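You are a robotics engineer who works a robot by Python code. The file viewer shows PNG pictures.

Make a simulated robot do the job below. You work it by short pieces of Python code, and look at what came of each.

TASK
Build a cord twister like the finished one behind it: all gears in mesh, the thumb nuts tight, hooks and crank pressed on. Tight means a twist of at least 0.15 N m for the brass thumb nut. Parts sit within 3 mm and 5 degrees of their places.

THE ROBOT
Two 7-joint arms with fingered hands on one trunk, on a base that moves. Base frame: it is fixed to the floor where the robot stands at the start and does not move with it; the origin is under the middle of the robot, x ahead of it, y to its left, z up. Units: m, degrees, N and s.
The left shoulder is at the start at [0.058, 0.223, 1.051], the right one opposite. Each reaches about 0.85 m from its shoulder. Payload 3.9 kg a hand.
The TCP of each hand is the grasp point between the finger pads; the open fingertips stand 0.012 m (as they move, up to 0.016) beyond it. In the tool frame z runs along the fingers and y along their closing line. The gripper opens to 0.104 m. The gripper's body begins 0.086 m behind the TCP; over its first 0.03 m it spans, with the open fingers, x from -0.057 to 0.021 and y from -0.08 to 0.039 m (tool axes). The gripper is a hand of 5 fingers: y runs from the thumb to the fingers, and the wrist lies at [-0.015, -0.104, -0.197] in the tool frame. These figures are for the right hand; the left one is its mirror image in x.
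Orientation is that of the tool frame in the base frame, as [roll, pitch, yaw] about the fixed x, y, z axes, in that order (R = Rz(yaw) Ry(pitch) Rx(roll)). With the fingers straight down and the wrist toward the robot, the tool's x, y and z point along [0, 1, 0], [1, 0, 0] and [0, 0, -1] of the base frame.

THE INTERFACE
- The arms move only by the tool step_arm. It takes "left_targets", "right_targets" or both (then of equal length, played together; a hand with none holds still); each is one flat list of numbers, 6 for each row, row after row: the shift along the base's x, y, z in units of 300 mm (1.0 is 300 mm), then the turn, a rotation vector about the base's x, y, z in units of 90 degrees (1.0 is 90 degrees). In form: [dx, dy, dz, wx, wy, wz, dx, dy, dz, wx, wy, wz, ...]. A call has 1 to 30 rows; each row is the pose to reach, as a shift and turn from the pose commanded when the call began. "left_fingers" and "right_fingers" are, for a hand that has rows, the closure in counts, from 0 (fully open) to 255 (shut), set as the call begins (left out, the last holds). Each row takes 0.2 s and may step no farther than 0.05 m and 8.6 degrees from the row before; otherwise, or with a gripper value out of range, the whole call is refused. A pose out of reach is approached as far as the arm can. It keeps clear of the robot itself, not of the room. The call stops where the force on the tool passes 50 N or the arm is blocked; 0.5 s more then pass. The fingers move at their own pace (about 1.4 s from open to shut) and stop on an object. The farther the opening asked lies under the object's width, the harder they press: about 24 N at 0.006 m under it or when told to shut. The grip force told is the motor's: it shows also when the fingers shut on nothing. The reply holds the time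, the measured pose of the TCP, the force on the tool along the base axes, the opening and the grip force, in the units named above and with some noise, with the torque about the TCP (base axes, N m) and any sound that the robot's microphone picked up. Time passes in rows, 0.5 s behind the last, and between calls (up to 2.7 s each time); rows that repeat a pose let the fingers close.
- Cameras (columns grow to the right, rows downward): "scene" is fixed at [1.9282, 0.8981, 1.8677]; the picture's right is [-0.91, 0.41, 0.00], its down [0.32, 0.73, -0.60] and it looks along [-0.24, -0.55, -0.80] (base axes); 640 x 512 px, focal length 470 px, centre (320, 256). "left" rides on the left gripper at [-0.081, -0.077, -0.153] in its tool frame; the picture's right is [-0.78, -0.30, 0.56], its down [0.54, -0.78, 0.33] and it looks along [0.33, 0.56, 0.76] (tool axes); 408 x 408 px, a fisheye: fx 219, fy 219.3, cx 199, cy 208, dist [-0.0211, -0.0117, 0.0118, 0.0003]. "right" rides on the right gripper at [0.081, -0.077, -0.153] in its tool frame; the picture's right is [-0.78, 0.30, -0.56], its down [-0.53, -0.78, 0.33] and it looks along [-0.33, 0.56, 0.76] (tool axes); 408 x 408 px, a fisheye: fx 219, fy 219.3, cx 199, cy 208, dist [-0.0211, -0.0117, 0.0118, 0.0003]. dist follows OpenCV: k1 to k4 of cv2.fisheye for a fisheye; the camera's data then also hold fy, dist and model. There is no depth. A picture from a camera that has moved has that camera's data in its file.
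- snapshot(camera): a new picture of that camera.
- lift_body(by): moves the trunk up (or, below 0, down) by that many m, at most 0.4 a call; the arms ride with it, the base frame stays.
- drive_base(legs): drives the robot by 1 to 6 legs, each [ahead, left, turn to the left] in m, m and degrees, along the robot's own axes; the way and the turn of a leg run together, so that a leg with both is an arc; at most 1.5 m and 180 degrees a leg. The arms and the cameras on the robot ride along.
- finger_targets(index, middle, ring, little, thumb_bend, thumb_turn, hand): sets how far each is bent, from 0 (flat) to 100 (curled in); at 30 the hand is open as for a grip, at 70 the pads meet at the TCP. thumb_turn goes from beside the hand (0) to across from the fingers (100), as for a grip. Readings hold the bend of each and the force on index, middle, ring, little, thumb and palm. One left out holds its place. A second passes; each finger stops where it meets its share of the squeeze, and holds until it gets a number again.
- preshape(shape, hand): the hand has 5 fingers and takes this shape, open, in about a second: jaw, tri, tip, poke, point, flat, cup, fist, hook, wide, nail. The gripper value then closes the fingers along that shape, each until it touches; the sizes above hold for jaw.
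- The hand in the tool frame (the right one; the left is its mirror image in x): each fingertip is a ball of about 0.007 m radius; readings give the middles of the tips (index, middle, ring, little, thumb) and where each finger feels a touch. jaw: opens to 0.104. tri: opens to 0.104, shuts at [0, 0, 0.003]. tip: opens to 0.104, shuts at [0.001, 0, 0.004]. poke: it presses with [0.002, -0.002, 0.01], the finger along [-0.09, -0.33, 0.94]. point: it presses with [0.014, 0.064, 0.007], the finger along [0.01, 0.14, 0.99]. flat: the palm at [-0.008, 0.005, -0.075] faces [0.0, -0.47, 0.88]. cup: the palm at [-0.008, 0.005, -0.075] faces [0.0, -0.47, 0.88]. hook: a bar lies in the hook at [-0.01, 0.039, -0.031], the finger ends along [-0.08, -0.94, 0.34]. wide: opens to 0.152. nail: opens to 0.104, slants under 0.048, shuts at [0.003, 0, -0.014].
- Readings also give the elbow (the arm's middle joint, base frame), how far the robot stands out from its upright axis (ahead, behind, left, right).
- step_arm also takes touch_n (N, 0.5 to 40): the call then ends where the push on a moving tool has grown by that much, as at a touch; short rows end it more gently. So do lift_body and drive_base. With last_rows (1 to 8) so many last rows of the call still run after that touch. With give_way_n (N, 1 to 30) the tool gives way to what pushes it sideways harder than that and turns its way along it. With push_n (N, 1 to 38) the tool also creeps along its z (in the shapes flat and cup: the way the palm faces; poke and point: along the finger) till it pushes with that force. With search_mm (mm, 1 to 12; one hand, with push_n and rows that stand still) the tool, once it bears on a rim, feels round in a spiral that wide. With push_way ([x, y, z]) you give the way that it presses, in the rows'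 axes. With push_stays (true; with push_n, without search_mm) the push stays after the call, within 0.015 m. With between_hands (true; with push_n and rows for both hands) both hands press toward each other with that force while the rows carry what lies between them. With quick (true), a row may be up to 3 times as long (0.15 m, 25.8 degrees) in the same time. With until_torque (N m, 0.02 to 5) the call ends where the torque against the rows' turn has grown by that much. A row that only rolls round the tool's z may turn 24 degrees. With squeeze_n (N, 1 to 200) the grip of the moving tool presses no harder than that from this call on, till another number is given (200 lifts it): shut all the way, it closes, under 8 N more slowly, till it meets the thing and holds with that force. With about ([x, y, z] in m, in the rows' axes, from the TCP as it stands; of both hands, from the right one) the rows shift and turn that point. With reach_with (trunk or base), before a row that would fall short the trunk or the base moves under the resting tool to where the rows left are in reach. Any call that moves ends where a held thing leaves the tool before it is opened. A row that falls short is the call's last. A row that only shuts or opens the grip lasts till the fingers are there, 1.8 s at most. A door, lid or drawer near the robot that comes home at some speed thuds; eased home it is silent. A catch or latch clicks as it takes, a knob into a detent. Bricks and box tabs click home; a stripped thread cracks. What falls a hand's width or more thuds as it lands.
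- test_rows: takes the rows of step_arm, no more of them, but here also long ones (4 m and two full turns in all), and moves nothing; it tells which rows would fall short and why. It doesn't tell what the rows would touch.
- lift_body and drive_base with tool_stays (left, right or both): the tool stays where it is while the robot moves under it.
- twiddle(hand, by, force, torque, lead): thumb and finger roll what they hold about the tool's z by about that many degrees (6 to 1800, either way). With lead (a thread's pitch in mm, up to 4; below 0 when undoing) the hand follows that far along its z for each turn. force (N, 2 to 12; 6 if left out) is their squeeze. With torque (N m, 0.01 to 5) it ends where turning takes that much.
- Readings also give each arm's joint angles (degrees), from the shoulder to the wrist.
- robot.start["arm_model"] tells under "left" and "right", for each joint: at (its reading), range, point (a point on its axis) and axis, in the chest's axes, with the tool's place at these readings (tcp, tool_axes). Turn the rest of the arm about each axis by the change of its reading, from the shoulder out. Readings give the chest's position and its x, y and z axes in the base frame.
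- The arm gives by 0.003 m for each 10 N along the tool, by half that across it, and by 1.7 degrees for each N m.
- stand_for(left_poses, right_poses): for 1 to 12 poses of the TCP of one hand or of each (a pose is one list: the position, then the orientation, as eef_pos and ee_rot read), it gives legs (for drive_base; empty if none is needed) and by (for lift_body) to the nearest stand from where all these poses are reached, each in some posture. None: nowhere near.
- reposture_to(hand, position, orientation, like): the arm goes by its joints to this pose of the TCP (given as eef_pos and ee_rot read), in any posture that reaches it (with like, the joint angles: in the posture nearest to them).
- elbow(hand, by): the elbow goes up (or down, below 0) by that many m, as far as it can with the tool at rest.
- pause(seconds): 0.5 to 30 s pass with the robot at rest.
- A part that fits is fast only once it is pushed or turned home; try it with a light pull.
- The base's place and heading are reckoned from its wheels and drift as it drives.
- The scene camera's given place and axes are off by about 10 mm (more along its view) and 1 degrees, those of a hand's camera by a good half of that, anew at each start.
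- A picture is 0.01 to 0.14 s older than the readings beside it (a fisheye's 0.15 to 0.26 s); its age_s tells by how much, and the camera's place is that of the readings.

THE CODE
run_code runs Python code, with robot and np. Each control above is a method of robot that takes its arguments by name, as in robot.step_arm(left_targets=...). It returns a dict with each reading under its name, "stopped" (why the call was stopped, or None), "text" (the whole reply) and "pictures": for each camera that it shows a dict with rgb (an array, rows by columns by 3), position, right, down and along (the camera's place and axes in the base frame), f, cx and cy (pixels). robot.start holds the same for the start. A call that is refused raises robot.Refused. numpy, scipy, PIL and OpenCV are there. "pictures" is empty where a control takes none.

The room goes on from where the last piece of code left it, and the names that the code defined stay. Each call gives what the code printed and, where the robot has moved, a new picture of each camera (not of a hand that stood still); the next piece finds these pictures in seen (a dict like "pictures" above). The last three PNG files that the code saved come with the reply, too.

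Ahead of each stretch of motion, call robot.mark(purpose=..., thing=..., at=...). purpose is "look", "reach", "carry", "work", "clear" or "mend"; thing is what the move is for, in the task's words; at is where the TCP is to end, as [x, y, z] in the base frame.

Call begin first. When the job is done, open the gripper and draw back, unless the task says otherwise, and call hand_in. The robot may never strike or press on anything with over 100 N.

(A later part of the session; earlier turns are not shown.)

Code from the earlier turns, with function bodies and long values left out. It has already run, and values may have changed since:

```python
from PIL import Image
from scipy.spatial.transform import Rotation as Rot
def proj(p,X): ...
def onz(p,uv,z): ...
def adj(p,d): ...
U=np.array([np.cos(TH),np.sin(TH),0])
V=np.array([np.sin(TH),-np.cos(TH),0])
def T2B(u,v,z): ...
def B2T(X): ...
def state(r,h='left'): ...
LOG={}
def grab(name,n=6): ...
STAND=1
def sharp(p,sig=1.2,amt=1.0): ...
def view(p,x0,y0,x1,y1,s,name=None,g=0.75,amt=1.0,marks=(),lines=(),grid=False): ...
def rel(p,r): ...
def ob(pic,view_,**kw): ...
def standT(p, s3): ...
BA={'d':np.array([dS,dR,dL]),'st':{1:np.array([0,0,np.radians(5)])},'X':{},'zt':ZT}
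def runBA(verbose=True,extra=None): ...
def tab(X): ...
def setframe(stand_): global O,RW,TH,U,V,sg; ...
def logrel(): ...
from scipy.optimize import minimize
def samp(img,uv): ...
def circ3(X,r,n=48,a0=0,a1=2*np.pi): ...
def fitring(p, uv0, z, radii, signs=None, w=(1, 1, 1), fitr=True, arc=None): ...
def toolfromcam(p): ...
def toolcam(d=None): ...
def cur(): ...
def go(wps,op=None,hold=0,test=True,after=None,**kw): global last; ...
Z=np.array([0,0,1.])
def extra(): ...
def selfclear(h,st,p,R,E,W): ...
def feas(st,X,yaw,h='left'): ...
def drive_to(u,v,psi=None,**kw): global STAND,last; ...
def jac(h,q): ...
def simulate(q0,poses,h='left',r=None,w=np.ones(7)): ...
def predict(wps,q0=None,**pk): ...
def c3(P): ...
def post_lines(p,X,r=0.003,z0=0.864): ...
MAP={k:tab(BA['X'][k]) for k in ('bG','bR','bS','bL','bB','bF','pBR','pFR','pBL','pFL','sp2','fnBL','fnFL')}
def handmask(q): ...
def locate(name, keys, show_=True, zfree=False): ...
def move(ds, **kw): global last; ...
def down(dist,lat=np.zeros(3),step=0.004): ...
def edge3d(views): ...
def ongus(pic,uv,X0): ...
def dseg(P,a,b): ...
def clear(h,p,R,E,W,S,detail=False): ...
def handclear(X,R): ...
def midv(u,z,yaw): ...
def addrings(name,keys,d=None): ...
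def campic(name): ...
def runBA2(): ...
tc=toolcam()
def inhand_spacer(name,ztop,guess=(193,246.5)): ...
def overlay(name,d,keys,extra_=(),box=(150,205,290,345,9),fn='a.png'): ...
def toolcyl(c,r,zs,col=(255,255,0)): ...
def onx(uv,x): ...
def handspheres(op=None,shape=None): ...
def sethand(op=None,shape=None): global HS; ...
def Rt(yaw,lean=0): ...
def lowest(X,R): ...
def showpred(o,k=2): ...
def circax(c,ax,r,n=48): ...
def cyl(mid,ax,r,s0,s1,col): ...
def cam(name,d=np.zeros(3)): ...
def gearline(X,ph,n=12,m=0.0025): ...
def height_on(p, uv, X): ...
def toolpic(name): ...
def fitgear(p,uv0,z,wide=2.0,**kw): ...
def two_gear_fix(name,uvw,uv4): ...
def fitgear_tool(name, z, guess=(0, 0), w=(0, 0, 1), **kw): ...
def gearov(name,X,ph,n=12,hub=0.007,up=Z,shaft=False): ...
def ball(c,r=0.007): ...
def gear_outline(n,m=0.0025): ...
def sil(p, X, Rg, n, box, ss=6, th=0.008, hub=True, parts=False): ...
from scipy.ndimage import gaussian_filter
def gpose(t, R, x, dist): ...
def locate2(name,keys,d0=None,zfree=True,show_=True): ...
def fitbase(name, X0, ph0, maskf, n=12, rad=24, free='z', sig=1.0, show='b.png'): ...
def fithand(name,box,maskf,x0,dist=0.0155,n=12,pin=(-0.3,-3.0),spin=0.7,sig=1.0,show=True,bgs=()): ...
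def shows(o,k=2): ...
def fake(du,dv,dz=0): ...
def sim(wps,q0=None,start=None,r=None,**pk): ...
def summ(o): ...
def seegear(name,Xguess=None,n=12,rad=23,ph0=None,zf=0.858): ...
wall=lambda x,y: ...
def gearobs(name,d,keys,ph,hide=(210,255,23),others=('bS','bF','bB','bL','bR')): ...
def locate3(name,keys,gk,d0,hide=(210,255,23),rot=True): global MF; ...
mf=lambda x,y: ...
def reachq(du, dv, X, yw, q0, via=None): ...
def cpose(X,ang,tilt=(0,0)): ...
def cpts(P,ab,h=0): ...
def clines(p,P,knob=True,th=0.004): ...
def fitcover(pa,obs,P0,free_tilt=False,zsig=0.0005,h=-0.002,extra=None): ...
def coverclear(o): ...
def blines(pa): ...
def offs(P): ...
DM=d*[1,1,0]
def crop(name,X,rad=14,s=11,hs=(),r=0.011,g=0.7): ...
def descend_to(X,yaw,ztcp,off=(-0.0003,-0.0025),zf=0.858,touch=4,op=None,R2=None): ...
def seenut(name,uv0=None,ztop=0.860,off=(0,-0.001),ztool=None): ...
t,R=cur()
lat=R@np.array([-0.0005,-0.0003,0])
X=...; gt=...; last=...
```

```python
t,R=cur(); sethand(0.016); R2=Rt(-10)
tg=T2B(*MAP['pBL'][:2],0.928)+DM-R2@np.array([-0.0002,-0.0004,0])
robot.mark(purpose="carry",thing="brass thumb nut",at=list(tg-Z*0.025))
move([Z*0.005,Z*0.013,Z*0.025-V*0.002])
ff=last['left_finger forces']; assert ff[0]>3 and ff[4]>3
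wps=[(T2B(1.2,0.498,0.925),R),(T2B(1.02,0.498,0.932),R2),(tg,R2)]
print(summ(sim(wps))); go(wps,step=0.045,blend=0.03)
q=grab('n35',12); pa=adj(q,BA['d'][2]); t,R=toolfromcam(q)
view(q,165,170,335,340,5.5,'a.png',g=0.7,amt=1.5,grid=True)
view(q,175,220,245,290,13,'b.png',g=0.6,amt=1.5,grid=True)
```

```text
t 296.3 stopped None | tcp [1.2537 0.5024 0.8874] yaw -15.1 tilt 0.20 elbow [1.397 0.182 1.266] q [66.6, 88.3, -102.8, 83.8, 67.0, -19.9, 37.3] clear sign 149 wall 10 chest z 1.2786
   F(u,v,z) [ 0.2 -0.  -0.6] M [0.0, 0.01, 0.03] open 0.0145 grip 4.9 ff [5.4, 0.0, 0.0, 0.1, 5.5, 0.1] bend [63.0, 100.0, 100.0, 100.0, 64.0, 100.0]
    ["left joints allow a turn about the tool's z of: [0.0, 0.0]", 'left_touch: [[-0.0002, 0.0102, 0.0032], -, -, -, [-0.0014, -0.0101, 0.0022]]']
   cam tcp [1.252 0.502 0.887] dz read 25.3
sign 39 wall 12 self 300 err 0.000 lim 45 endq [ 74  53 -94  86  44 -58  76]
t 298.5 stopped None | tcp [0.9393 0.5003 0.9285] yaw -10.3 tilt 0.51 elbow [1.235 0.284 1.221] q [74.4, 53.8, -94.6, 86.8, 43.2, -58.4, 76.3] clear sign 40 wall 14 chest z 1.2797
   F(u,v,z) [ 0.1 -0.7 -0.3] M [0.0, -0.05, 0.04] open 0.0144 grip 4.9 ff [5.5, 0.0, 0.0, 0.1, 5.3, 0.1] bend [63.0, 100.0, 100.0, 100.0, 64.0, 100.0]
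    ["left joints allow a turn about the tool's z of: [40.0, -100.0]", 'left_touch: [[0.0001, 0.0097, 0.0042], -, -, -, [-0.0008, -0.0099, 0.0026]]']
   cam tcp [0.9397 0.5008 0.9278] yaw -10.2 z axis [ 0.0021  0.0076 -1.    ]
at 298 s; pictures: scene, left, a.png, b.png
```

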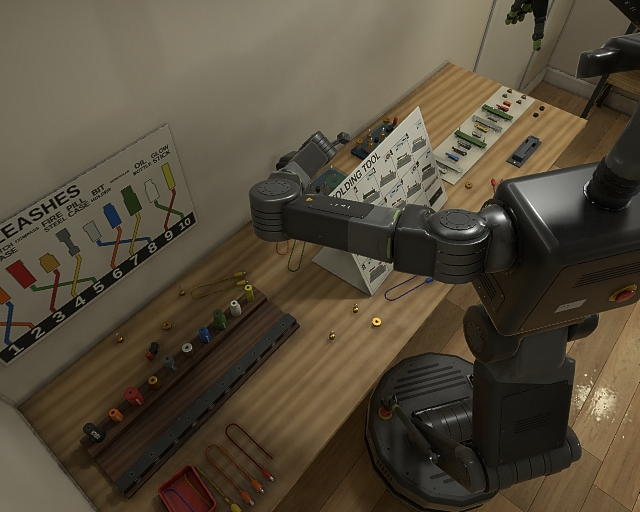

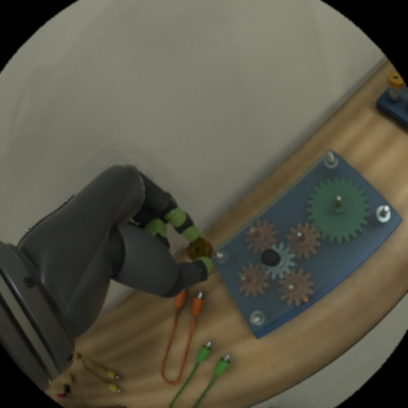

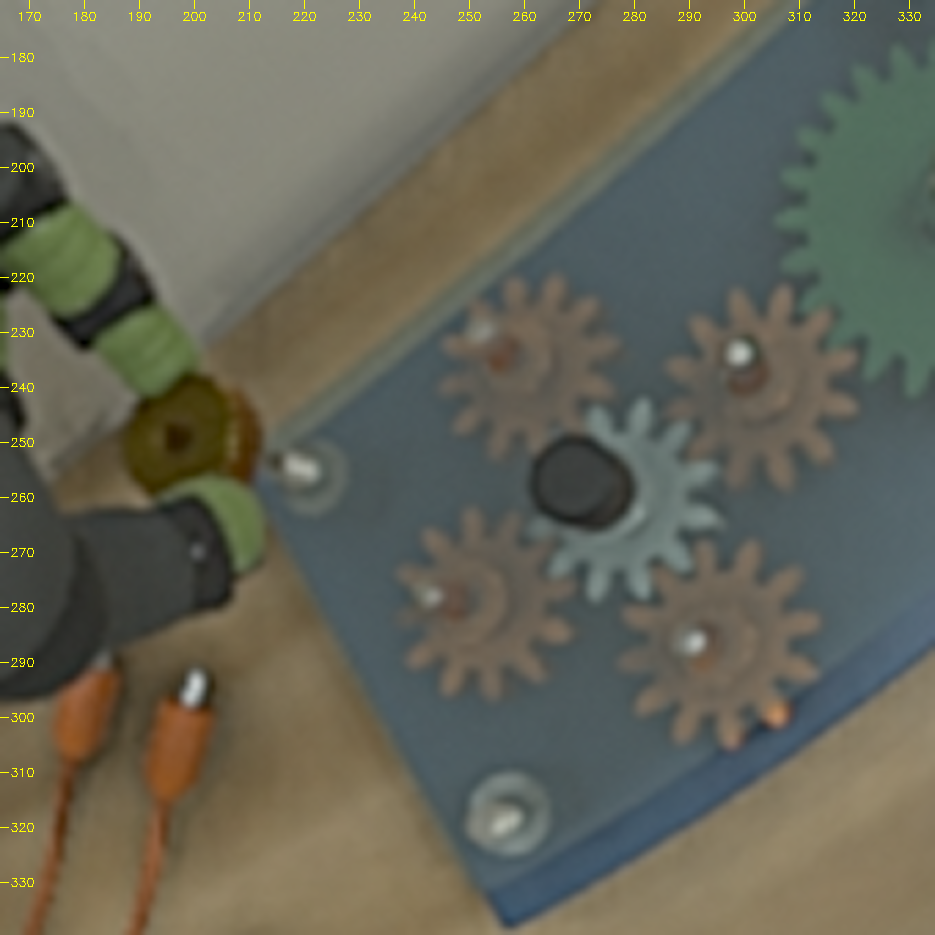

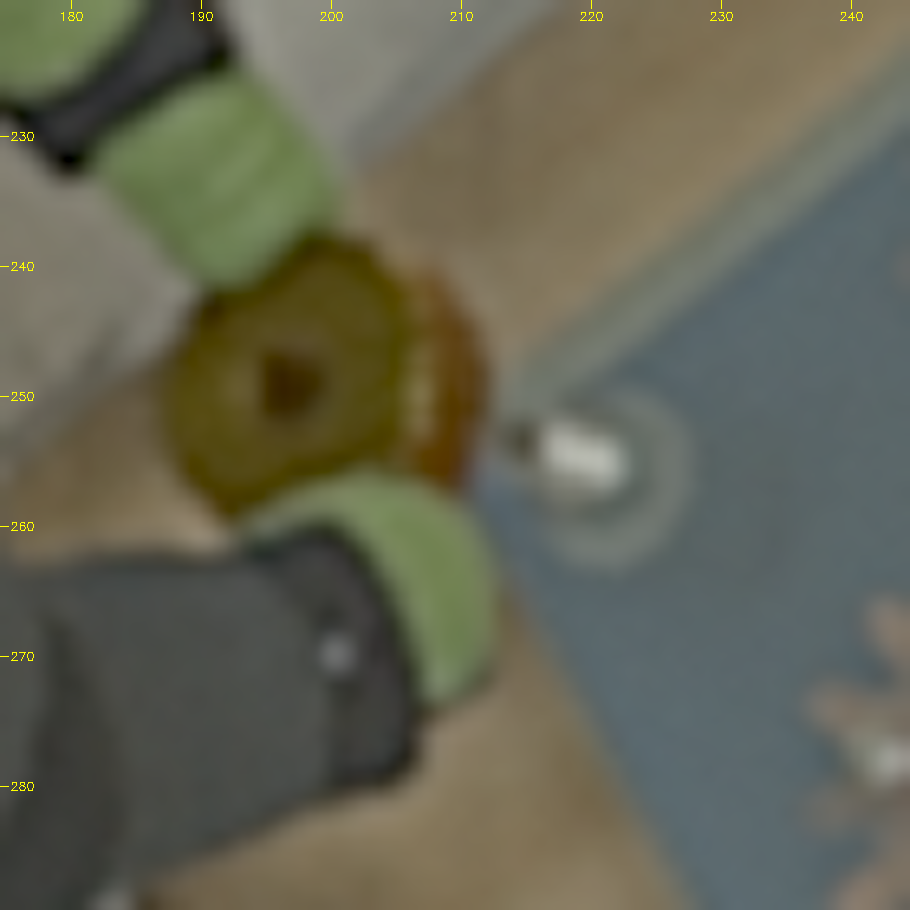

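```python
d=locate3('n35',['spBL','spFL','spFR','spBR'],['bL','bR','bF','bB'],DM,hide=(200,250,14))
pt=R.T@(MF(MAP['pBL'])-t); print('post top in tool',np.round(pt*1e3,1))
c=dict(tc); c['rgbf']=q['rgbf']
uv,Xn,rr=fitring(c,np.array([196.7,249.1]),0.0013,[0.0025],[1],w=(1,1,0),fitr=False); print('nut',uv,np.round(Xn*1e3,1))
view(q,175,220,245,290,13,'b.png',g=0.6,amt=1.5,grid=True,lines=[proj(pa,circ3(MF(MAP['spBL']),0.007)),proj(pa,circ3(MF(MAP['pBL']),0.003)),proj(tc,circ3(Xn,0.0105)),proj(tc,circ3(Xn+Z*0.009,0.0105))])
```

```text
fit xy [0.59 0.78 4.17] cost 13.3
fit xy [0.53 0.15 5.25] cost 33.4
fit xy [0.95 0.42 3.31] cost 49.0
fit xy [0.55 0.61 2.78] cost 46.6
map shift [-7.14  1.44 -0.53] rot -0.32 {'bL': [-0.07, 0.26], 'bR': [-0.01, -0.14], 'bF': [0.23, 0.03], 'bB': [0.09, -0.07], 'spFR': [-0.3, 0.48], 'spBR': [-0.03, -0.68]}
post top in tool [-1.9 -0.3 32.3]
nut [196.8139 249.2787] [-0.1 -0.5  1.3]
at 298 s; pictures: b.png
```

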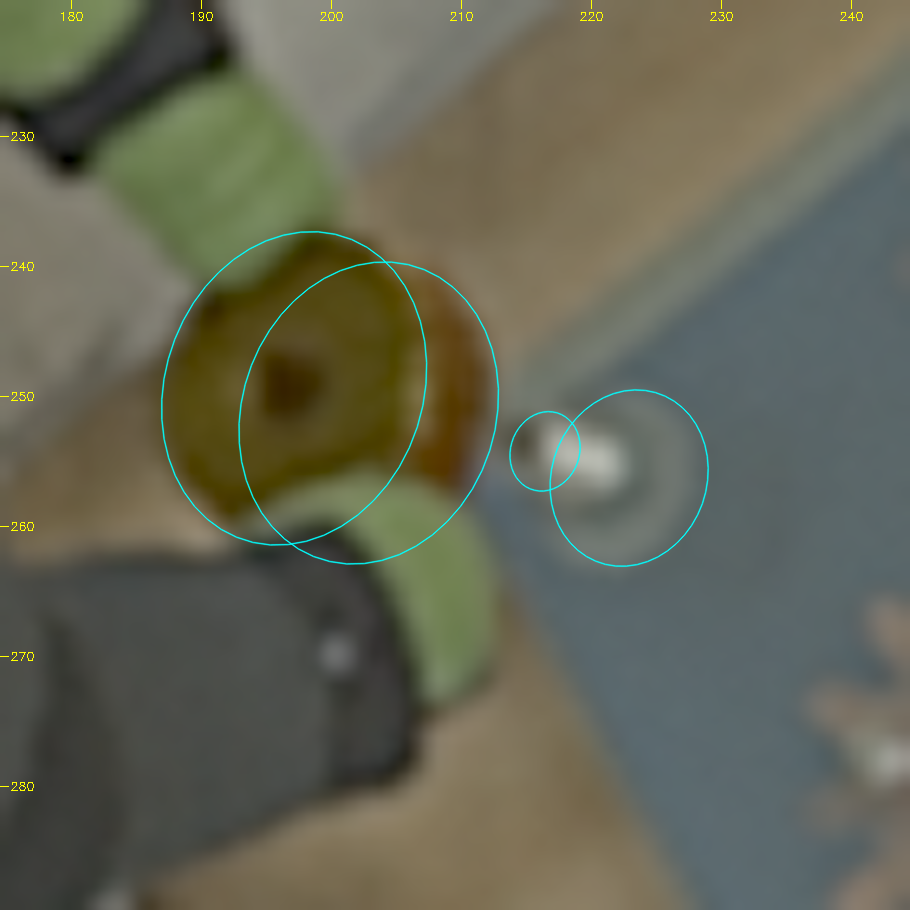

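```python
for k in ('FL','BL','FR','BR'): MAP['sp'+k][2]=0.884; MAP['p'+k][2]=0.8975
t,R=cur(); w=Rot.from_matrix(Rt(-10)@R.T).as_rotvec()*180/np.pi
lat=R@np.array([-0.0012,0.0005,0]); lat[2]=0
move([np.r_[lat*0.7-Z*0.005,w*0.7],np.r_[lat-Z*0.012,w],np.r_[lat-Z*0.016,w]],touch_n=2)
q=grab('n36',12); pa=adj(q,BA['d'][2]); t,R=toolfromcam(q)
d=locate3('n36',['spFL','spFR','spBR'],['bL','bR','bF','bB'],d*[1,1,0],hide=(200,250,14))
pt=R.T@(MF(MAP['pBL'])-t); print('post top in tool',np.round(pt*1e3,1))
view(q,175,220,245,290,13,'b.png',g=0.6,amt=1.5,grid=True,lines=[proj(pa,circ3(MF(MAP['spBL']),0.007)),(proj(tc,circ3(Xn*[1,1,0]+Z*(pt[2]+0.0135),0.007)),(255,255,0))])
```

```text
t 299.5 stopped None | tcp [0.9377 0.5019 0.9128] yaw -10.0 tilt 0.10 elbow [1.234 0.284 1.213] q [72.4, 52.9, -94.5, 85.0, 41.8, -56.6, 77.7] clear sign 33 wall 13 chest z 1.2797
   F(u,v,z) [ 0.3  0.4 -0.6] M [-0.01, -0.01, -0.01] open 0.0144 grip 4.6 ff [5.4, 0.0, 0.1, 0.1, 5.4, 0.0] bend [63.0, 100.0, 100.0, 100.0, 64.0, 100.0]
    ["left joints allow a turn about the tool's z of: [40.0, -100.0]", 'left_touch: [[0.0, 0.0098, 0.0036], -, -, -, [-0.0009, -0.0101, 0.0032]]']
   cam tcp [0.9376 0.5011 0.9127] dz read -15.7
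fit xy [0.33 1.05 4.35] cost 18.0
fit xy [0.21 0.39 5.25] cost 37.8
fit xy [0.84 0.76 3.37] cost 51.2
fit xy [0.12 0.71 2.79] cost 57.4
map shift [-7.43  1.81 -0.96] rot -0.50 {'bL': [-0.15, 0.16], 'bR': [-0.12, -0.02], 'bF': [0.24, 0.01], 'bB': [-0.11, -0.11], 'spFL': [0.64, -0.04], 'spFR': [-0.15, 0.55], 'spBR': [0.06, -0.88]}
post top in tool [ 0.2 -0.3 16.2]
at 300 s; pictures: scene, left, b.png
```

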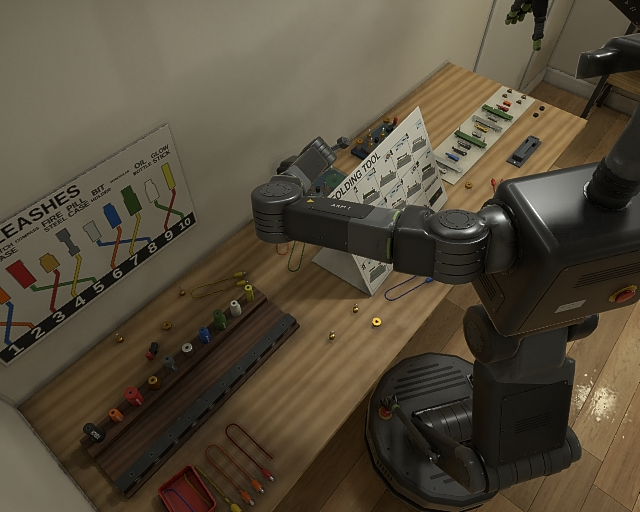

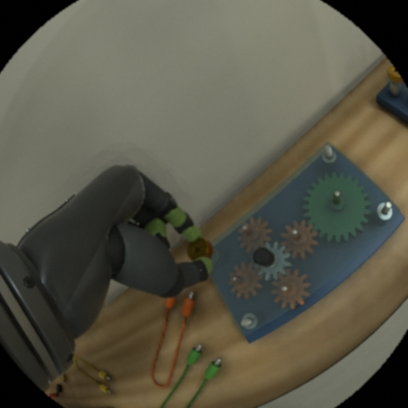

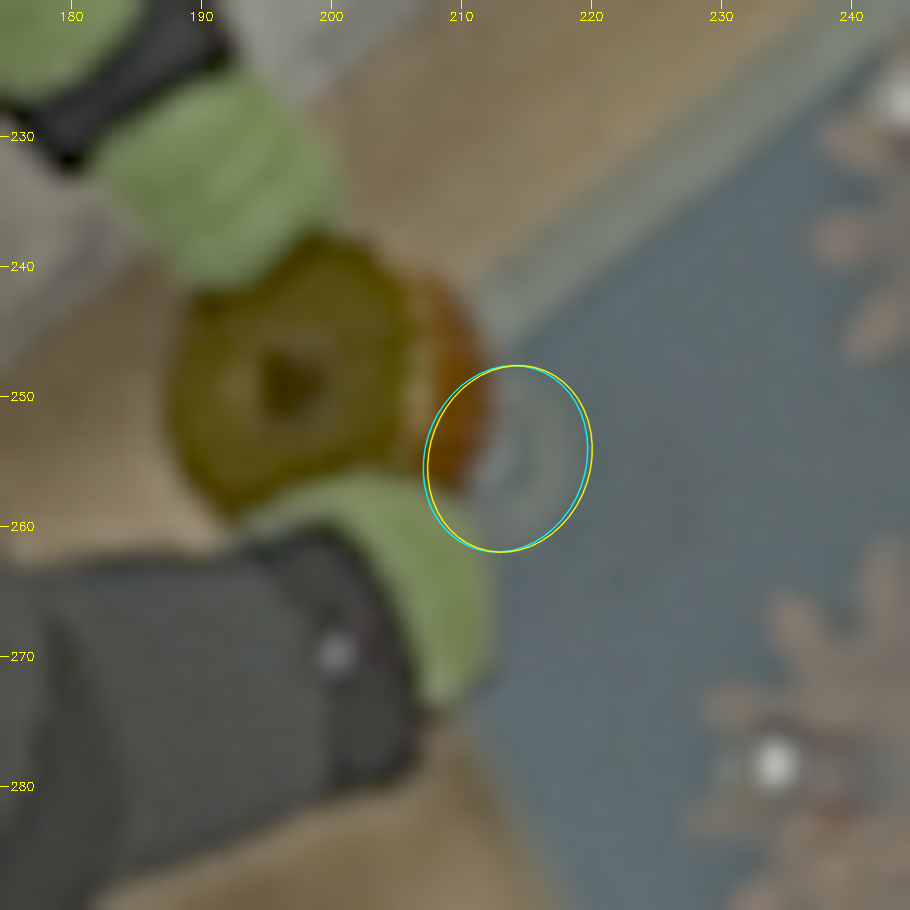

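```python
move([np.zeros(3)]*8,push_n=2.5)
def nutstate(name,key,keys=('spFL','spFR','spBR','spBL'),gk=('bL','bR','bF','bB'),uv0=None,show='b.png'):
    global d
    q=grab(name,12); pa=adj(q,BA['d'][2]); t,R=toolfromcam(q)
    d=locate3(name,[k for k in keys if k!='sp'+key],list(gk),d*[1,1,0],hide=(200,250,14))
    pt=R.T@(MF(MAP['p'+key])-t); print('post top in tool',np.round(pt*1e3,1))
    c=dict(tc); c['rgbf']=q['rgbf']
    uv,Xn,rr=fitring(c,np.array([196.7,249.1]) if uv0 is None else uv0,0.0013,[0.0025],[1],w=(1,1,0),fitr=False); print('nut hole',np.round(uv,2),np.round(Xn*1e3,1))
    ax=np.array([MF([*MAP['p'+key][:2],z_]) for z_ in (0.898,0.902,0.906,0.910)])
    view(q,175,220,245,290,13,show,g=0.6,amt=1.5,grid=True,marks=list(proj(pa,ax)),lines=[proj(pa,circ3(MF(MAP['sp'+key]),0.007))])
    return pt
pt=nutstate('n37','BL')
```

```text
t 301.3 stopped None | tcp [0.9366 0.5004 0.9067] yaw -10.0 tilt 0.10 elbow [1.229 0.282 1.211] q [71.7, 52.5, -94.4, 84.5, 41.2, -56.1, 78.1] clear sign 29 wall 14 chest z 1.2797
   F(u,v,z) [ 0.4 -0.5  4.1] M [0.02, 0.0, 0.0] open 0.0145 grip 5.0 ff [5.7, 0.1, 0.1, 0.1, 5.8, 0.1] bend [63.0, 100.0, 100.0, 100.0, 64.0, 100.0]
    ["left joints allow a turn about the tool's z of: [40.0, -100.0]", 'left_mean force: [0.16, 0.03, 0.45]', 'left_touch: [[-0.0002, 0.01, 0.0043], -, -, -, [-0.0005, -0.0097, 0.0035]]']
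   cam tcp [0.9374 0.4999 0.9069] dz read -6.1
fit xy [1.35 1.49 4.09] cost 39.7
fit xy [0.77 0.88 5.2 ] cost 33.1
fit xy [1.57 0.83 3.36] cost 52.6
fit xy [1.   1.46 2.78] cost 76.5
map shift [-7.7   1.08  0.56] rot -0.47 {'bL': [-0.07, 0.19], 'bR': [0.01, 0.02], 'bF': [0.22, -0.06], 'bB': [0.08, -0.1], 'spFR': [-0.14, 0.49], 'spBR': [-0.1, -1.3]}
post top in tool [0.2 0.  8.9]
nut hole [195.94 249.02] [0.6 0.1 1.3]
at 301 s; pictures: scene, left, b.png
```

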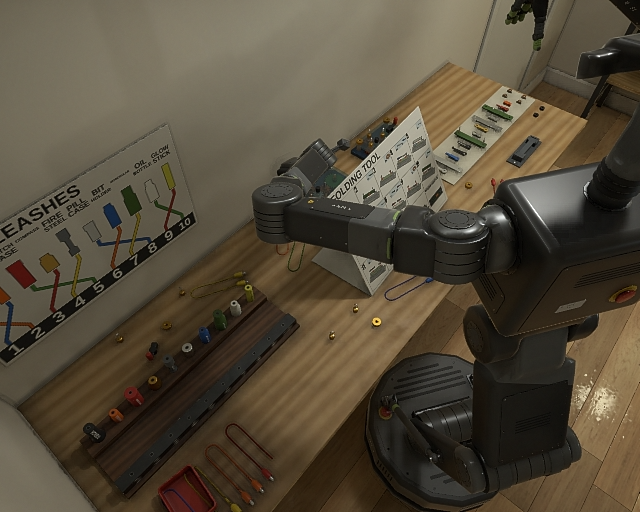

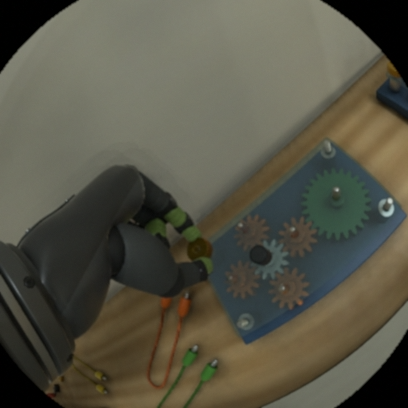

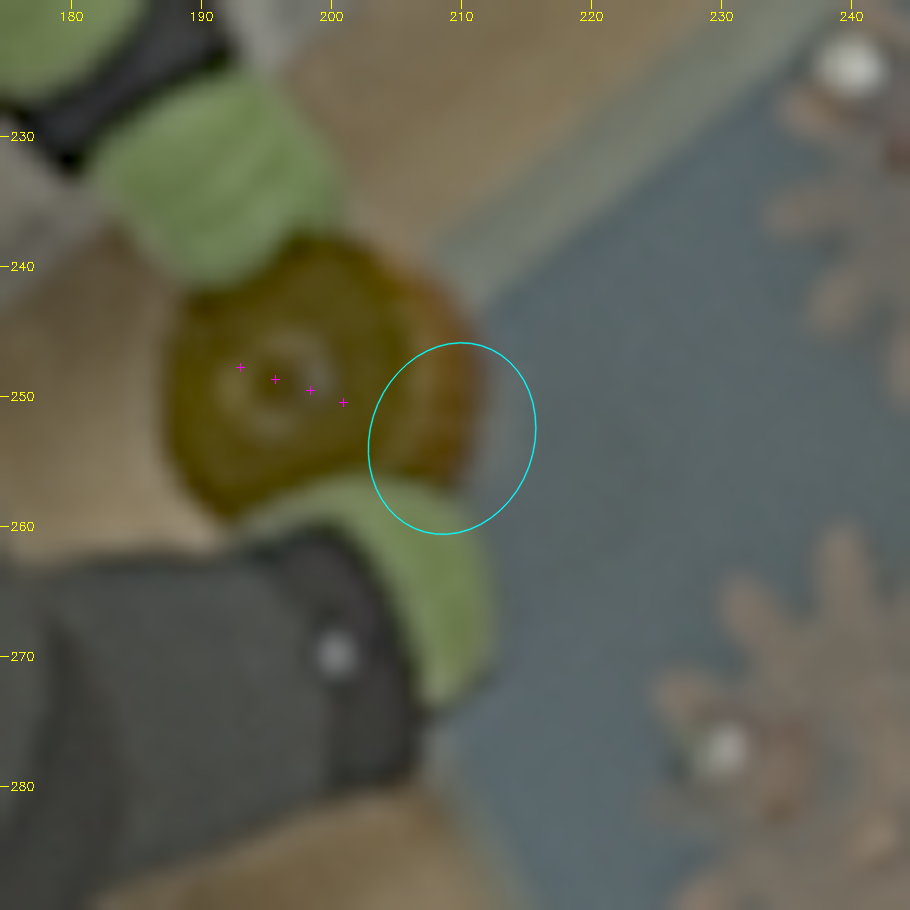

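```python
t,R=cur()
robot.mark(purpose="work",thing="brass thumb nut",at=list(t-Z*0.008))
last=robot.twiddle(hand='left',by=360,lead=1.0,force=6); state(last); print(last['text'].split('\n')[-3:]); print(last['left_fingertips'])
pt=nutstate('n38','BL')
```

```text
t 325.7 stopped None | tcp [0.9389 0.5006 0.905 ] yaw -10.0 tilt 0.10 elbow [1.228 0.282 1.213] q [71.5, 52.5, -94.5, 84.4, 41.1, -55.9, 78.1] clear sign 29 wall 14 chest z 1.2797
   F(u,v,z) [-0.5  0.5 -0.8] M [-0.01, 0.02, 0.01] open 0.0224 grip 0.1 ff [0.0, 0.1, 0.0, 0.0, 0.1, 0.0] bend [60.0, 95.0, 96.0, 98.0, 62.0, 100.0]
    ['fingers rolled: 360.0', 'strokes: 12']
['chest axes: [[-0.2657, -0.964, -0.002], [0.964, -0.2657, -0.0006], [0.0001, -0.002, 1.0]]', 'fingers rolled: 360.0', 'strokes: 12']
[[-0.0002, 0.0196, 0.0034], [0.0082, -0.003, -0.0499], [0.0249, -0.0076, -0.0569], [0.0356, -0.007, -0.0642], [-0.0016, -0.0197, 0.004]]
fit xy [0.45 0.93 4.32] cost 33.5
fit xy [0.33 0.41 5.21] cost 40.2
fit xy [0.76 0.37 3.48] cost 61.5
fit xy [0.33 0.61 2.93] cost 70.4
map shift [-8.25  1.84 -0.88] rot -0.35 {'bL': [0.09, 0.17], 'bR': [0.05, -0.01], 'bF': [0.12, -0.26], 'bB': [0.09, -0.14], 'spFL': [-0.15, 0.34], 'spFR': [-0.43, 0.42], 'spBR': [-0.06, -0.88]}
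post top in tool [-0.7 -0.1  7.1]
nut hole [196.25 248.72] [0.2 0.2 1.3]
at 326 s; pictures: scene, left, b.png
```

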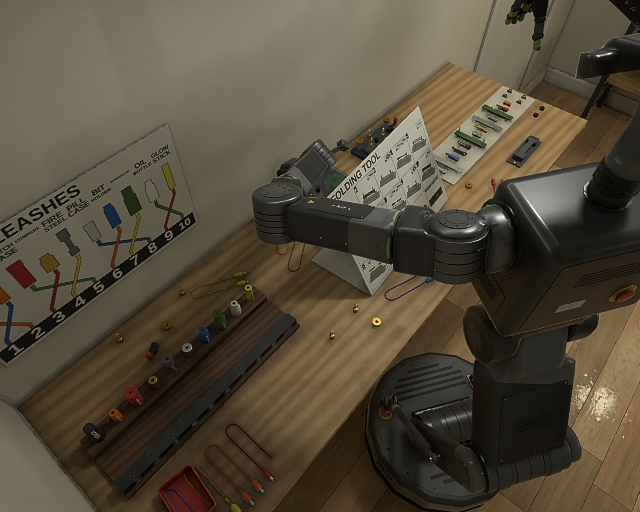

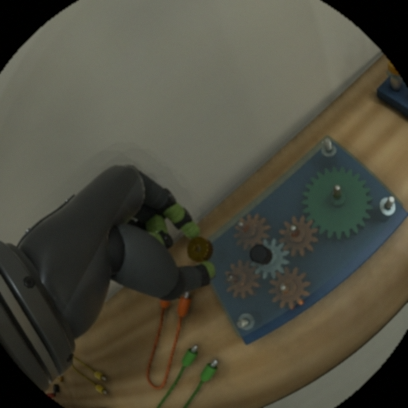

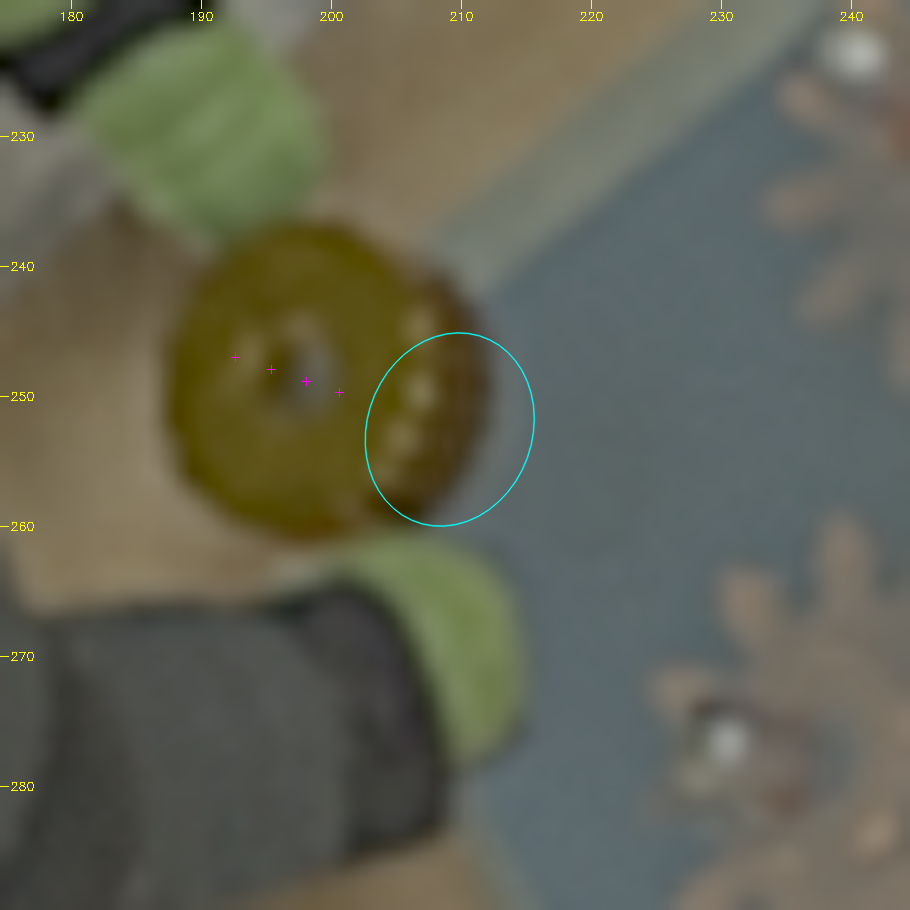

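```python
def nuth(name,key,keys=('spFL','spFR','spBR','spBL'),gk=('bL','bR','bF','bB'),loc=True,show=None,z0=0.903):
    # height of the nut's top on its post, from its outline
    global d
    q=LOG[name]; pa=adj(q,BA['d'][2]); t,R=toolfromcam(q)
    if loc: d=locate3(name,[k for k in keys if k!='sp'+key],list(gk),d*[1,1,0],hide=(200,250,14))
    img=q['rgbf']; Y=(img[...,0]+img[...,1]-2*img[...,2])/(img.sum(2)+20); Y=np.repeat(Y[...,None],3,2)
    B=MF([*MAP['p'+key][:2],0.0]); ray_=B+Z*z0-pa['position']; ray_[2]=0; ray_/=np.linalg.norm(ray_); lat_=np.cross(Z,ray_)
    tips=q['tips']; cs=[proj(tc,tips[i]) for i in (0,4)]
    a=np.linspace(0,2*np.pi,72,endpoint=False); D=np.cos(a)[:,None]*ray_+np.sin(a)[:,None]*lat_; far=np.cos(a)>0
    def pts(x,dr): return proj(pa,B+lat_*x[1]*1e-3+(0.0106+dr)*D+Z*(z0+x[0]*1e-3-np.where(far,0.0005,0.0088))[:,None])
    p0=pts([0,0],0); m=np.all([np.linalg.norm(p0-c_,axis=1)>11 for c_ in cs],0)
    f=lambda x:-np.mean((samp(Y,pts(x,-0.0007))-samp(Y,pts(x,0.0007)))[m,0])
    s=min((minimize(f,[z_,0],method='Nelder-Mead',options=dict(initial_simplex=[[z_,0],[z_+1,0],[z_,0.5]])) for z_ in (-5,-2,1,4)),key=lambda s:s.fun)
    zt=z0+s.x[0]*1e-3; X=B+lat_*s.x[1]*1e-3+Z*zt
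    print('nut top z %.4f lateral %.1f'%(zt,s.x[1]),'tool',np.round(R.T@(X-t)*1e3,1),'score %.3f'%-s.fun)
    if show:
        c=np.round(proj(pa,X)).astype(int); view(q,c[0]-25,c[1]-30,c[0]+45,c[1]+40,13,show,g=0.6,amt=1.5,grid=True,marks=list(pts(s.x,0)[m][::2]))
    return zt,R.T@(X-t)
nuth('n37','BL',show='a.png'); nuth('n38','BL',show='b.png')
```

```text
fit xy [1.3  1.51 4.23] cost 39.2
fit xy [0.72 0.88 5.18] cost 32.7
fit xy [1.51 0.87 3.23] cost 52.6
fit xy [0.97 1.49 2.58] cost 76.7
map shift [-7.7   1.11  0.62] rot -0.47 {'bL': [-0.06, 0.19], 'bR': [-0.01, 0.0], 'bF': [0.21, -0.04], 'bB': [0.11, -0.11], 'spFR': [-0.14, 0.45], 'spBR': [-0.1, -1.33]}
nut top z 0.9051 lateral 0.1 tool [0.2 0.  1.2] score 0.174
fit xy [0.45 0.94 4.29] cost 33.4
fit xy [0.32 0.42 5.17] cost 40.0
fit xy [0.79 0.4  3.4 ] cost 61.4
fit xy [0.29 0.59 3.  ] cost 70.3
map shift [-8.24  1.85 -0.86] rot -0.36 {'bL': [0.09, 0.15], 'bR': [0.04, 0.0], 'bF': [0.15, -0.27], 'bB': [0.05, -0.15], 'spFL': [-0.13, 0.3], 'spFR': [-0.43, 0.45], 'spBR': [-0.05, -0.88]}
nut top z 0.9044 lateral -0.0 tool [-0.7 -0.1  0.2] score 0.157
at 326 s; pictures: a.png, b.png
```

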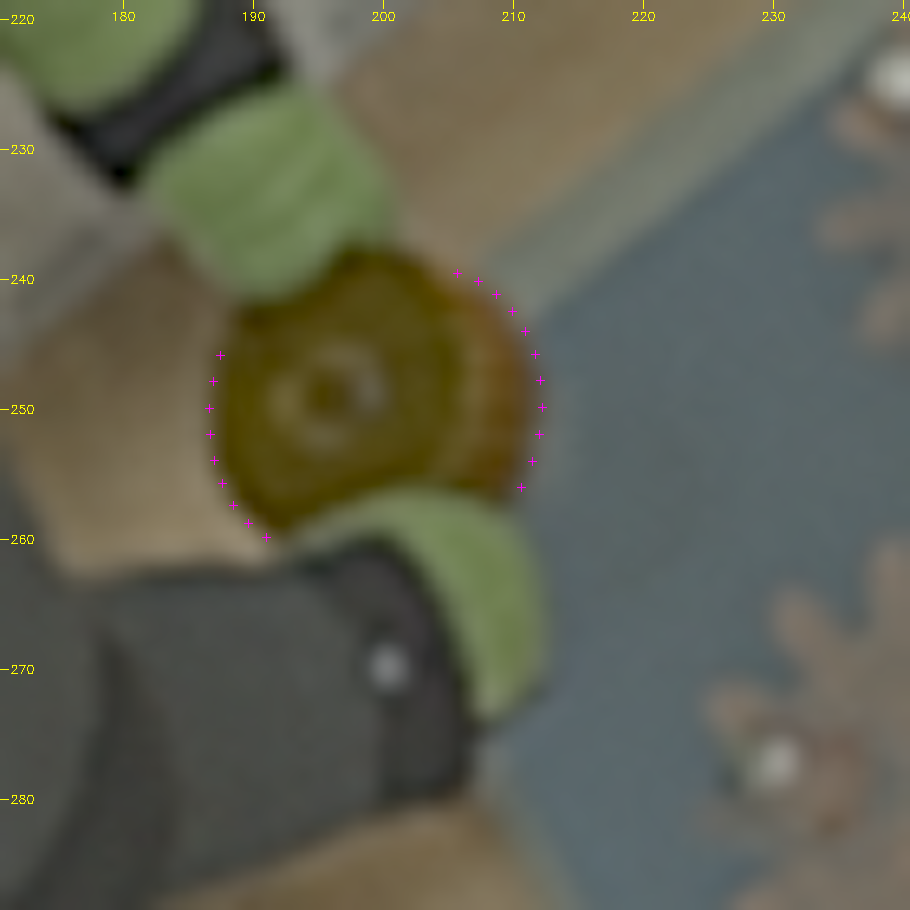

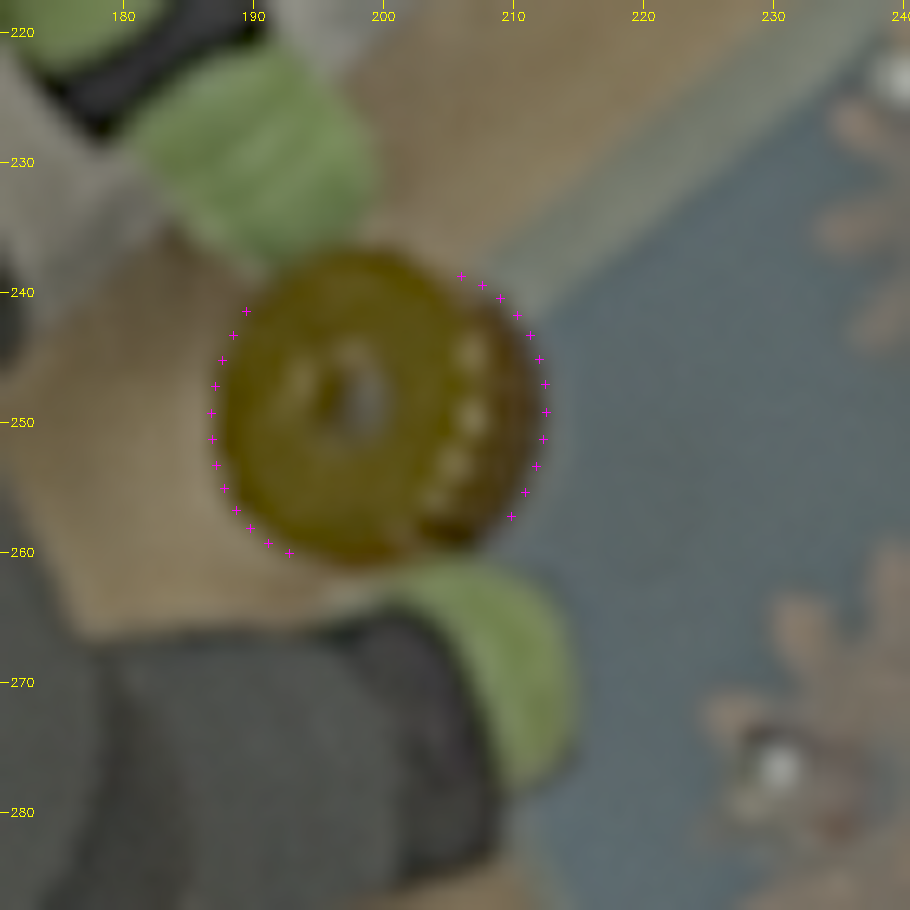

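```python
last=robot.twiddle(hand='left',by=900,lead=1.0,force=6); state(last)
grab('n39',12); nuth('n39','BL',show='b.png')
```

```text
t 357.9 stopped it turns too hard, or the strokes slip, at about 0.08 N m | tcp [0.938  0.5003 0.9028] yaw -10.1 tilt 0.14 elbow [1.231 0.281 1.206] q [71.3, 52.4, -94.5, 84.2, 40.9, -55.7, 78.2] clear sign 26 wall 14 chest z 1.2797
   F(u,v,z) [-0.7 -0.2  0.8] M [0.03, 0.0, 0.03] open 0.0172 grip 0.2 ff [0.0, 0.0, 0.0, 0.0, 0.1, 0.0] bend [62.0, 94.0, 96.0, 98.0, 67.0, 100.0]
    ['fingers rolled: 575.0', 'strokes: 15', 'stopped: it turns too hard, or the strokes slip, at about 0.08 N m', 'left_mean force: [0.07, 0.66, -0.01]']
fit xy [0.42 1.01 4.57] cost 28.8
fit xy [0.41 0.34 5.38] cost 40.7
fit xy [0.71 0.38 4.01] cost 55.6
fit xy [0.34 0.44 3.08] cost 69.1
map shift [-6.3   1.86 -1.64] rot -0.35 {'bL': [0.15, 0.32], 'bR': [0.09, -0.04], 'bF': [0.09, -0.14], 'bB': [0.04, -0.19], 'spFL': [-0.17, 0.16], 'spFR': [-0.29, 0.59], 'spBR': [-0.09, -0.92]}
nut top z 0.9027 lateral -0.3 tool [-1.1  0.2 -0.1] score 0.169
at 358 s; pictures: scene, b.png
```

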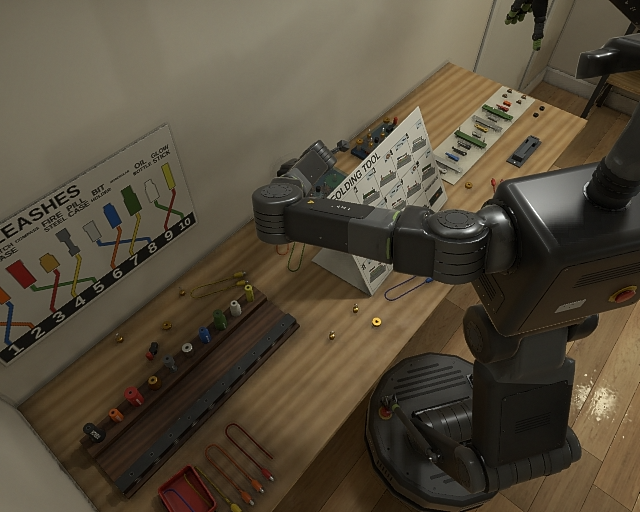

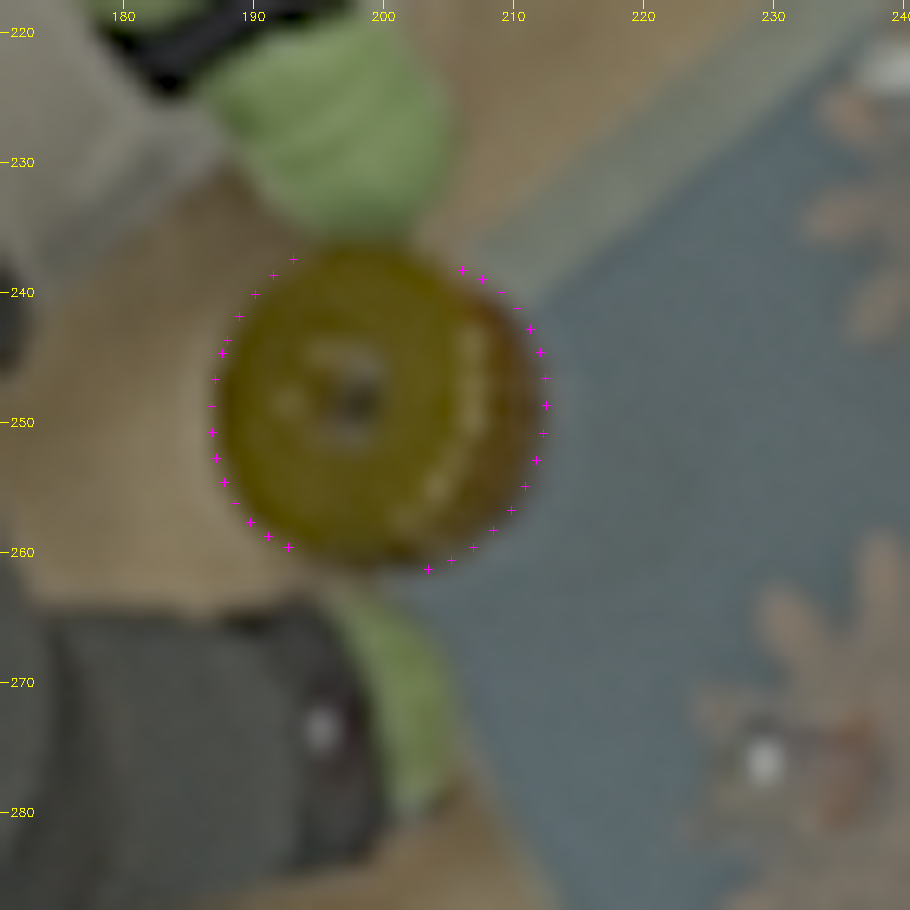

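```python
ims=[]
for nm in ('f4','f2','gg6','gg4','g1h','top5'):
    q=LOG[nm]; setframe(q['stand']); pa=adj(q,BA['d'][2]); X=T2B(*MAP['fnFL']); c=np.round(proj(pa,X)).astype(int); x0,y0=min(c[0]-18,408-40),c[1]-14
    ims.append(view(q,x0,y0,x0+40,y0+48,8,None,g=0.7,amt=1.5,grid=True)); print(nm,x0,y0,proj(pa,X))
setframe(STAND)
Image.fromarray(np.vstack([np.hstack(ims[:3]),np.hstack(ims[3:])])).save('a.png')
```

```text
f4 362 55 [380.4135  69.0492]
f2 362 83 [380.2591  96.8754]
gg6 168 99 [186.3647 112.9538]
gg4 192 115 [210.0488 128.7223]
g1h 178 75 [195.7916  89.2629]
top5 231 188 [248.8518 202.4738]
at 358 s; pictures: a.png
```

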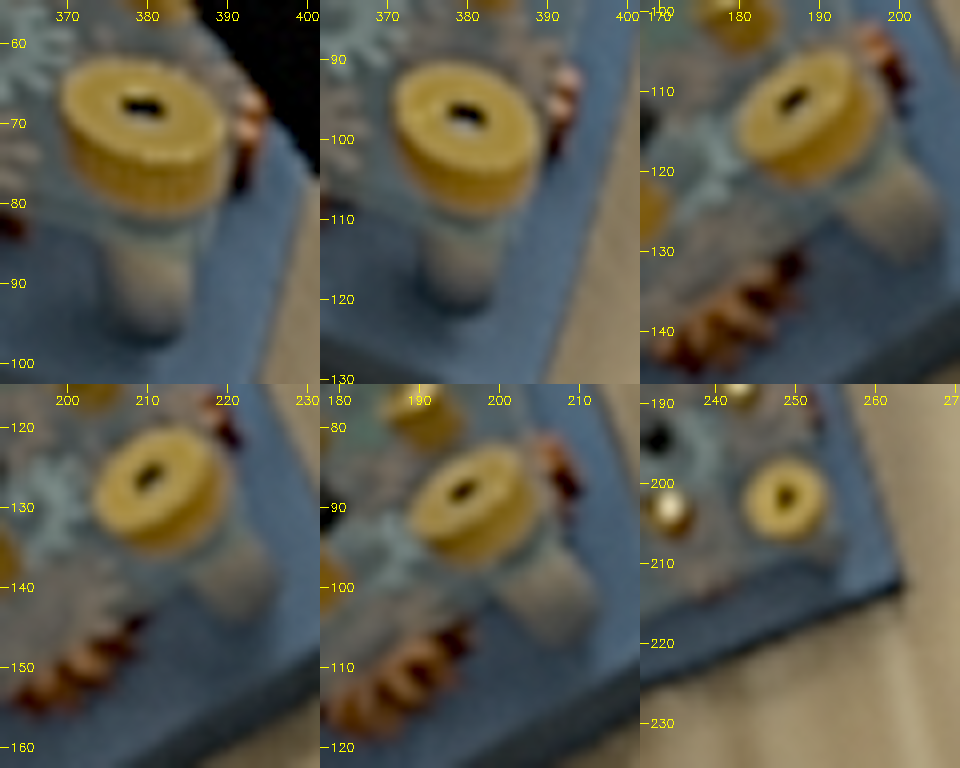

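```python
ims=[]
for nm,uv in (('f4',(379.4,68.2)),('gg6',(186.9,111.3))):
    q=LOG[nm]; pa=adj(q,BA['d'][2]); X=onz(pa,np.array(uv),0.900); c=np.round(uv).astype(int); x0,y0=min(c[0]-14,408-36),c[1]-10
    L=[proj(pa,circ3(X,0.0105)),proj(pa,circ3(X-Z*0.009,0.0105))]+[(proj(pa,circ3(X-Z*h,0.007)),col) for h,col in ((0.032,(255,0,255)),(0.036,(255,255,0)))]
    ims.append(view(q,x0,y0,x0+36,y0+46,13,None,g=0.7,amt=1.5,grid=True,lines=L))
Image.fromarray(np.hstack(ims)).save('a.png')
# my own plate: foot of the front left spacer and of the rear left one
ims=[]
for nm,key in (('s47','FL'),('gg6','BL'),('gg6','FR')):
    q=LOG[nm]; setframe(q['stand']); pa=adj(q,BA['d'][2]); dd=locate3(nm,['spFR','spBL'] if nm=='gg6' else ['spFL'],['bF','bL','bB'] if nm=='gg6' else ['bF','bS'],-0.002*U+0.001*V,hide=(212,255,36) if nm=='gg6' else (190,232,12))
    X=MF(MAP['sp'+key]); c=np.round(proj(pa,X)).astype(int)
    L=[proj(pa,circ3(X,0.007)),(proj(pa,circ3(X-Z*0.018,0.007)),(255,0,255)),(proj(pa,circ3(X+Z*0.0135,0.003)),(255,255,0))]
    ims.append(view(q,c[0]-16,c[1]-16,c[0]+22,c[1]+22,8,None,g=0.7,amt=1.5,grid=True,lines=L))
setframe(STAND)
Image.fromarray(np.hstack(ims)).save('b.png')
```

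```text
fit xy [ 1.29 -0.14  5.46] cost 128.1
fit xy [ 0.52 -0.55  5.27] cost 0.0
map shift [-1.75  0.93 -0.95] rot -0.22 {'bF': [-0.05, -0.27], 'bS': [0.04, 0.29]}
fit xy [-0.72  0.16  4.28] cost 262.6
fit xy [-0.7   0.42  4.21] cost 163.9
fit xy [-0.62  0.16  3.11] cost 76.0
map shift [-1.75  0.93 -1.7 ] rot -0.04 {'bF': [0.0, 0.26], 'bL': [0.32, 0.02], 'bB': [0.14, 0.05], 'spFR': [-0.16, -0.08], 'spBL': [-0.25, -0.66]}
fit xy [-0.71  0.09  4.25] cost 260.3
fit xy [-0.72  0.38  4.19] cost 164.4
fit xy [-0.59  0.19  3.38] cost 76.4
map shift [-1.74  0.89 -1.69] rot -0.03 {'bF': [-0.04, 0.27], 'bL': [0.33, 0.06], 'bB': [0.2, 0.03], 'spFR': [-0.15, -0.09], 'spBL': [-0.2, -0.64]}
at 358 s; pictures: a.png, b.png
```

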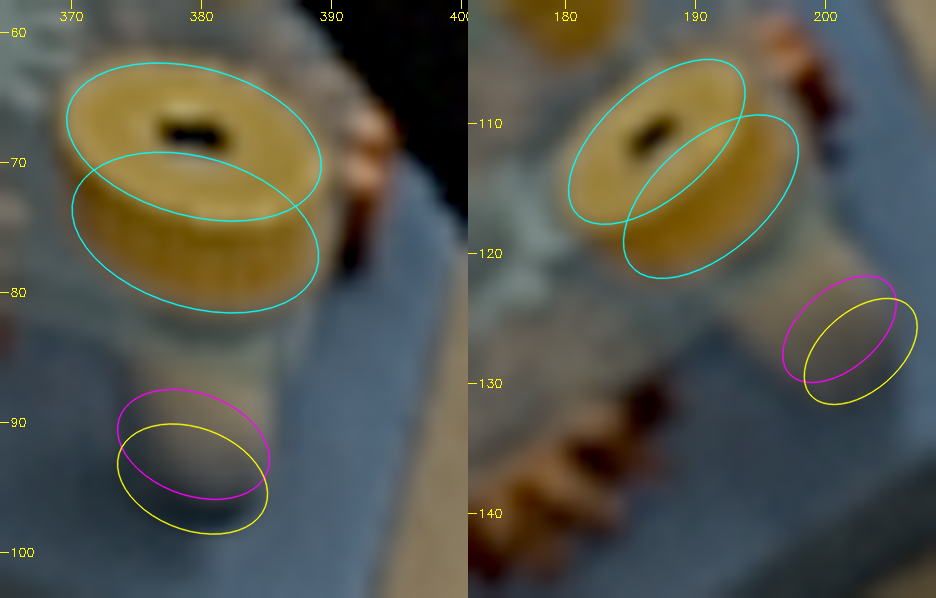

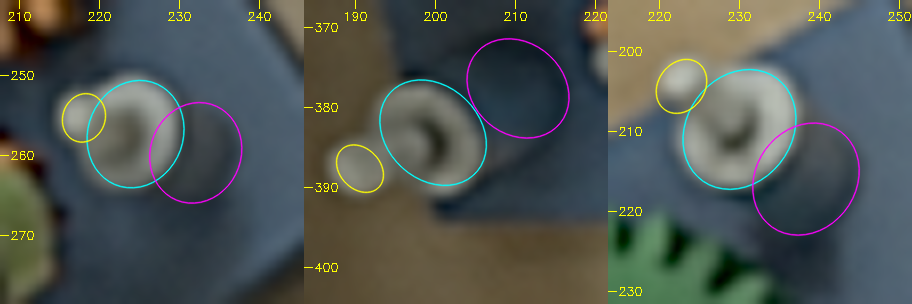

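```python
state(last); print(last['left_fingertips'])
from PIL import Image
q=grab('t0',10)
view(q,100,120,330,350,4,'a.png',g=0.7,amt=1.0)
s=robot.snapshot(camera='scene'); print(s.keys())
p=s['pictures']['scene']; Image.fromarray(p['rgb']).resize((1280,1024),Image.LANCZOS).save('b.png')
print(nuth('t0','BL'))
```

```text
t 357.9 stopped it turns too hard, or the strokes slip, at about 0.08 N m | tcp [0.938  0.5003 0.9028] yaw -10.1 tilt 0.14 elbow [1.231 0.281 1.206] q [71.3, 52.4, -94.5, 84.2, 40.9, -55.7, 78.2] clear sign 26 wall 14 chest z 1.2797
   F(u,v,z) [-0.7 -0.2  0.8] M [0.03, 0.0, 0.03] open 0.0172 grip 0.2 ff [0.0, 0.0, 0.0, 0.0, 0.1, 0.0] bend [62.0, 94.0, 96.0, 98.0, 67.0, 100.0]
    ['fingers rolled: 575.0', 'strokes: 15', 'stopped: it turns too hard, or the strokes slip, at about 0.08 N m', 'left_mean force: [0.07, 0.66, -0.01]']
[[-0.0085, 0.017, 0.0039], [0.0078, -0.0025, -0.049], [0.0252, -0.0065, -0.0577], [0.0356, -0.007, -0.0642], [0.0089, -0.0164, 0.0041]]
dict_keys(['stopped', 'text', 'taken', 'pictures'])
fit xy [0.42 0.96 4.52] cost 30.1
fit xy [0.4  0.34 5.3 ] cost 42.6
fit xy [0.72 0.44 4.  ] cost 57.9
fit xy [0.28 0.46 2.94] cost 72.7
map shift [-6.3   1.86 -1.6 ] rot -0.35 {'bL': [0.11, 0.28], 'bR': [0.09, -0.04], 'bF': [0.15, -0.1], 'bB': [0.01, -0.14], 'spFL': [-0.15, 0.09], 'spFR': [-0.27, 0.57], 'spBR': [-0.08, -0.94]}
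nut top z 0.9026 lateral -0.3 tool [-1.1  0.2 -0.2] score 0.168
(np.float64(0.9026464279684105), array([-0.0011,  0.0002, -0.0002]))
at 358 s; pictures: a.png, b.png
```

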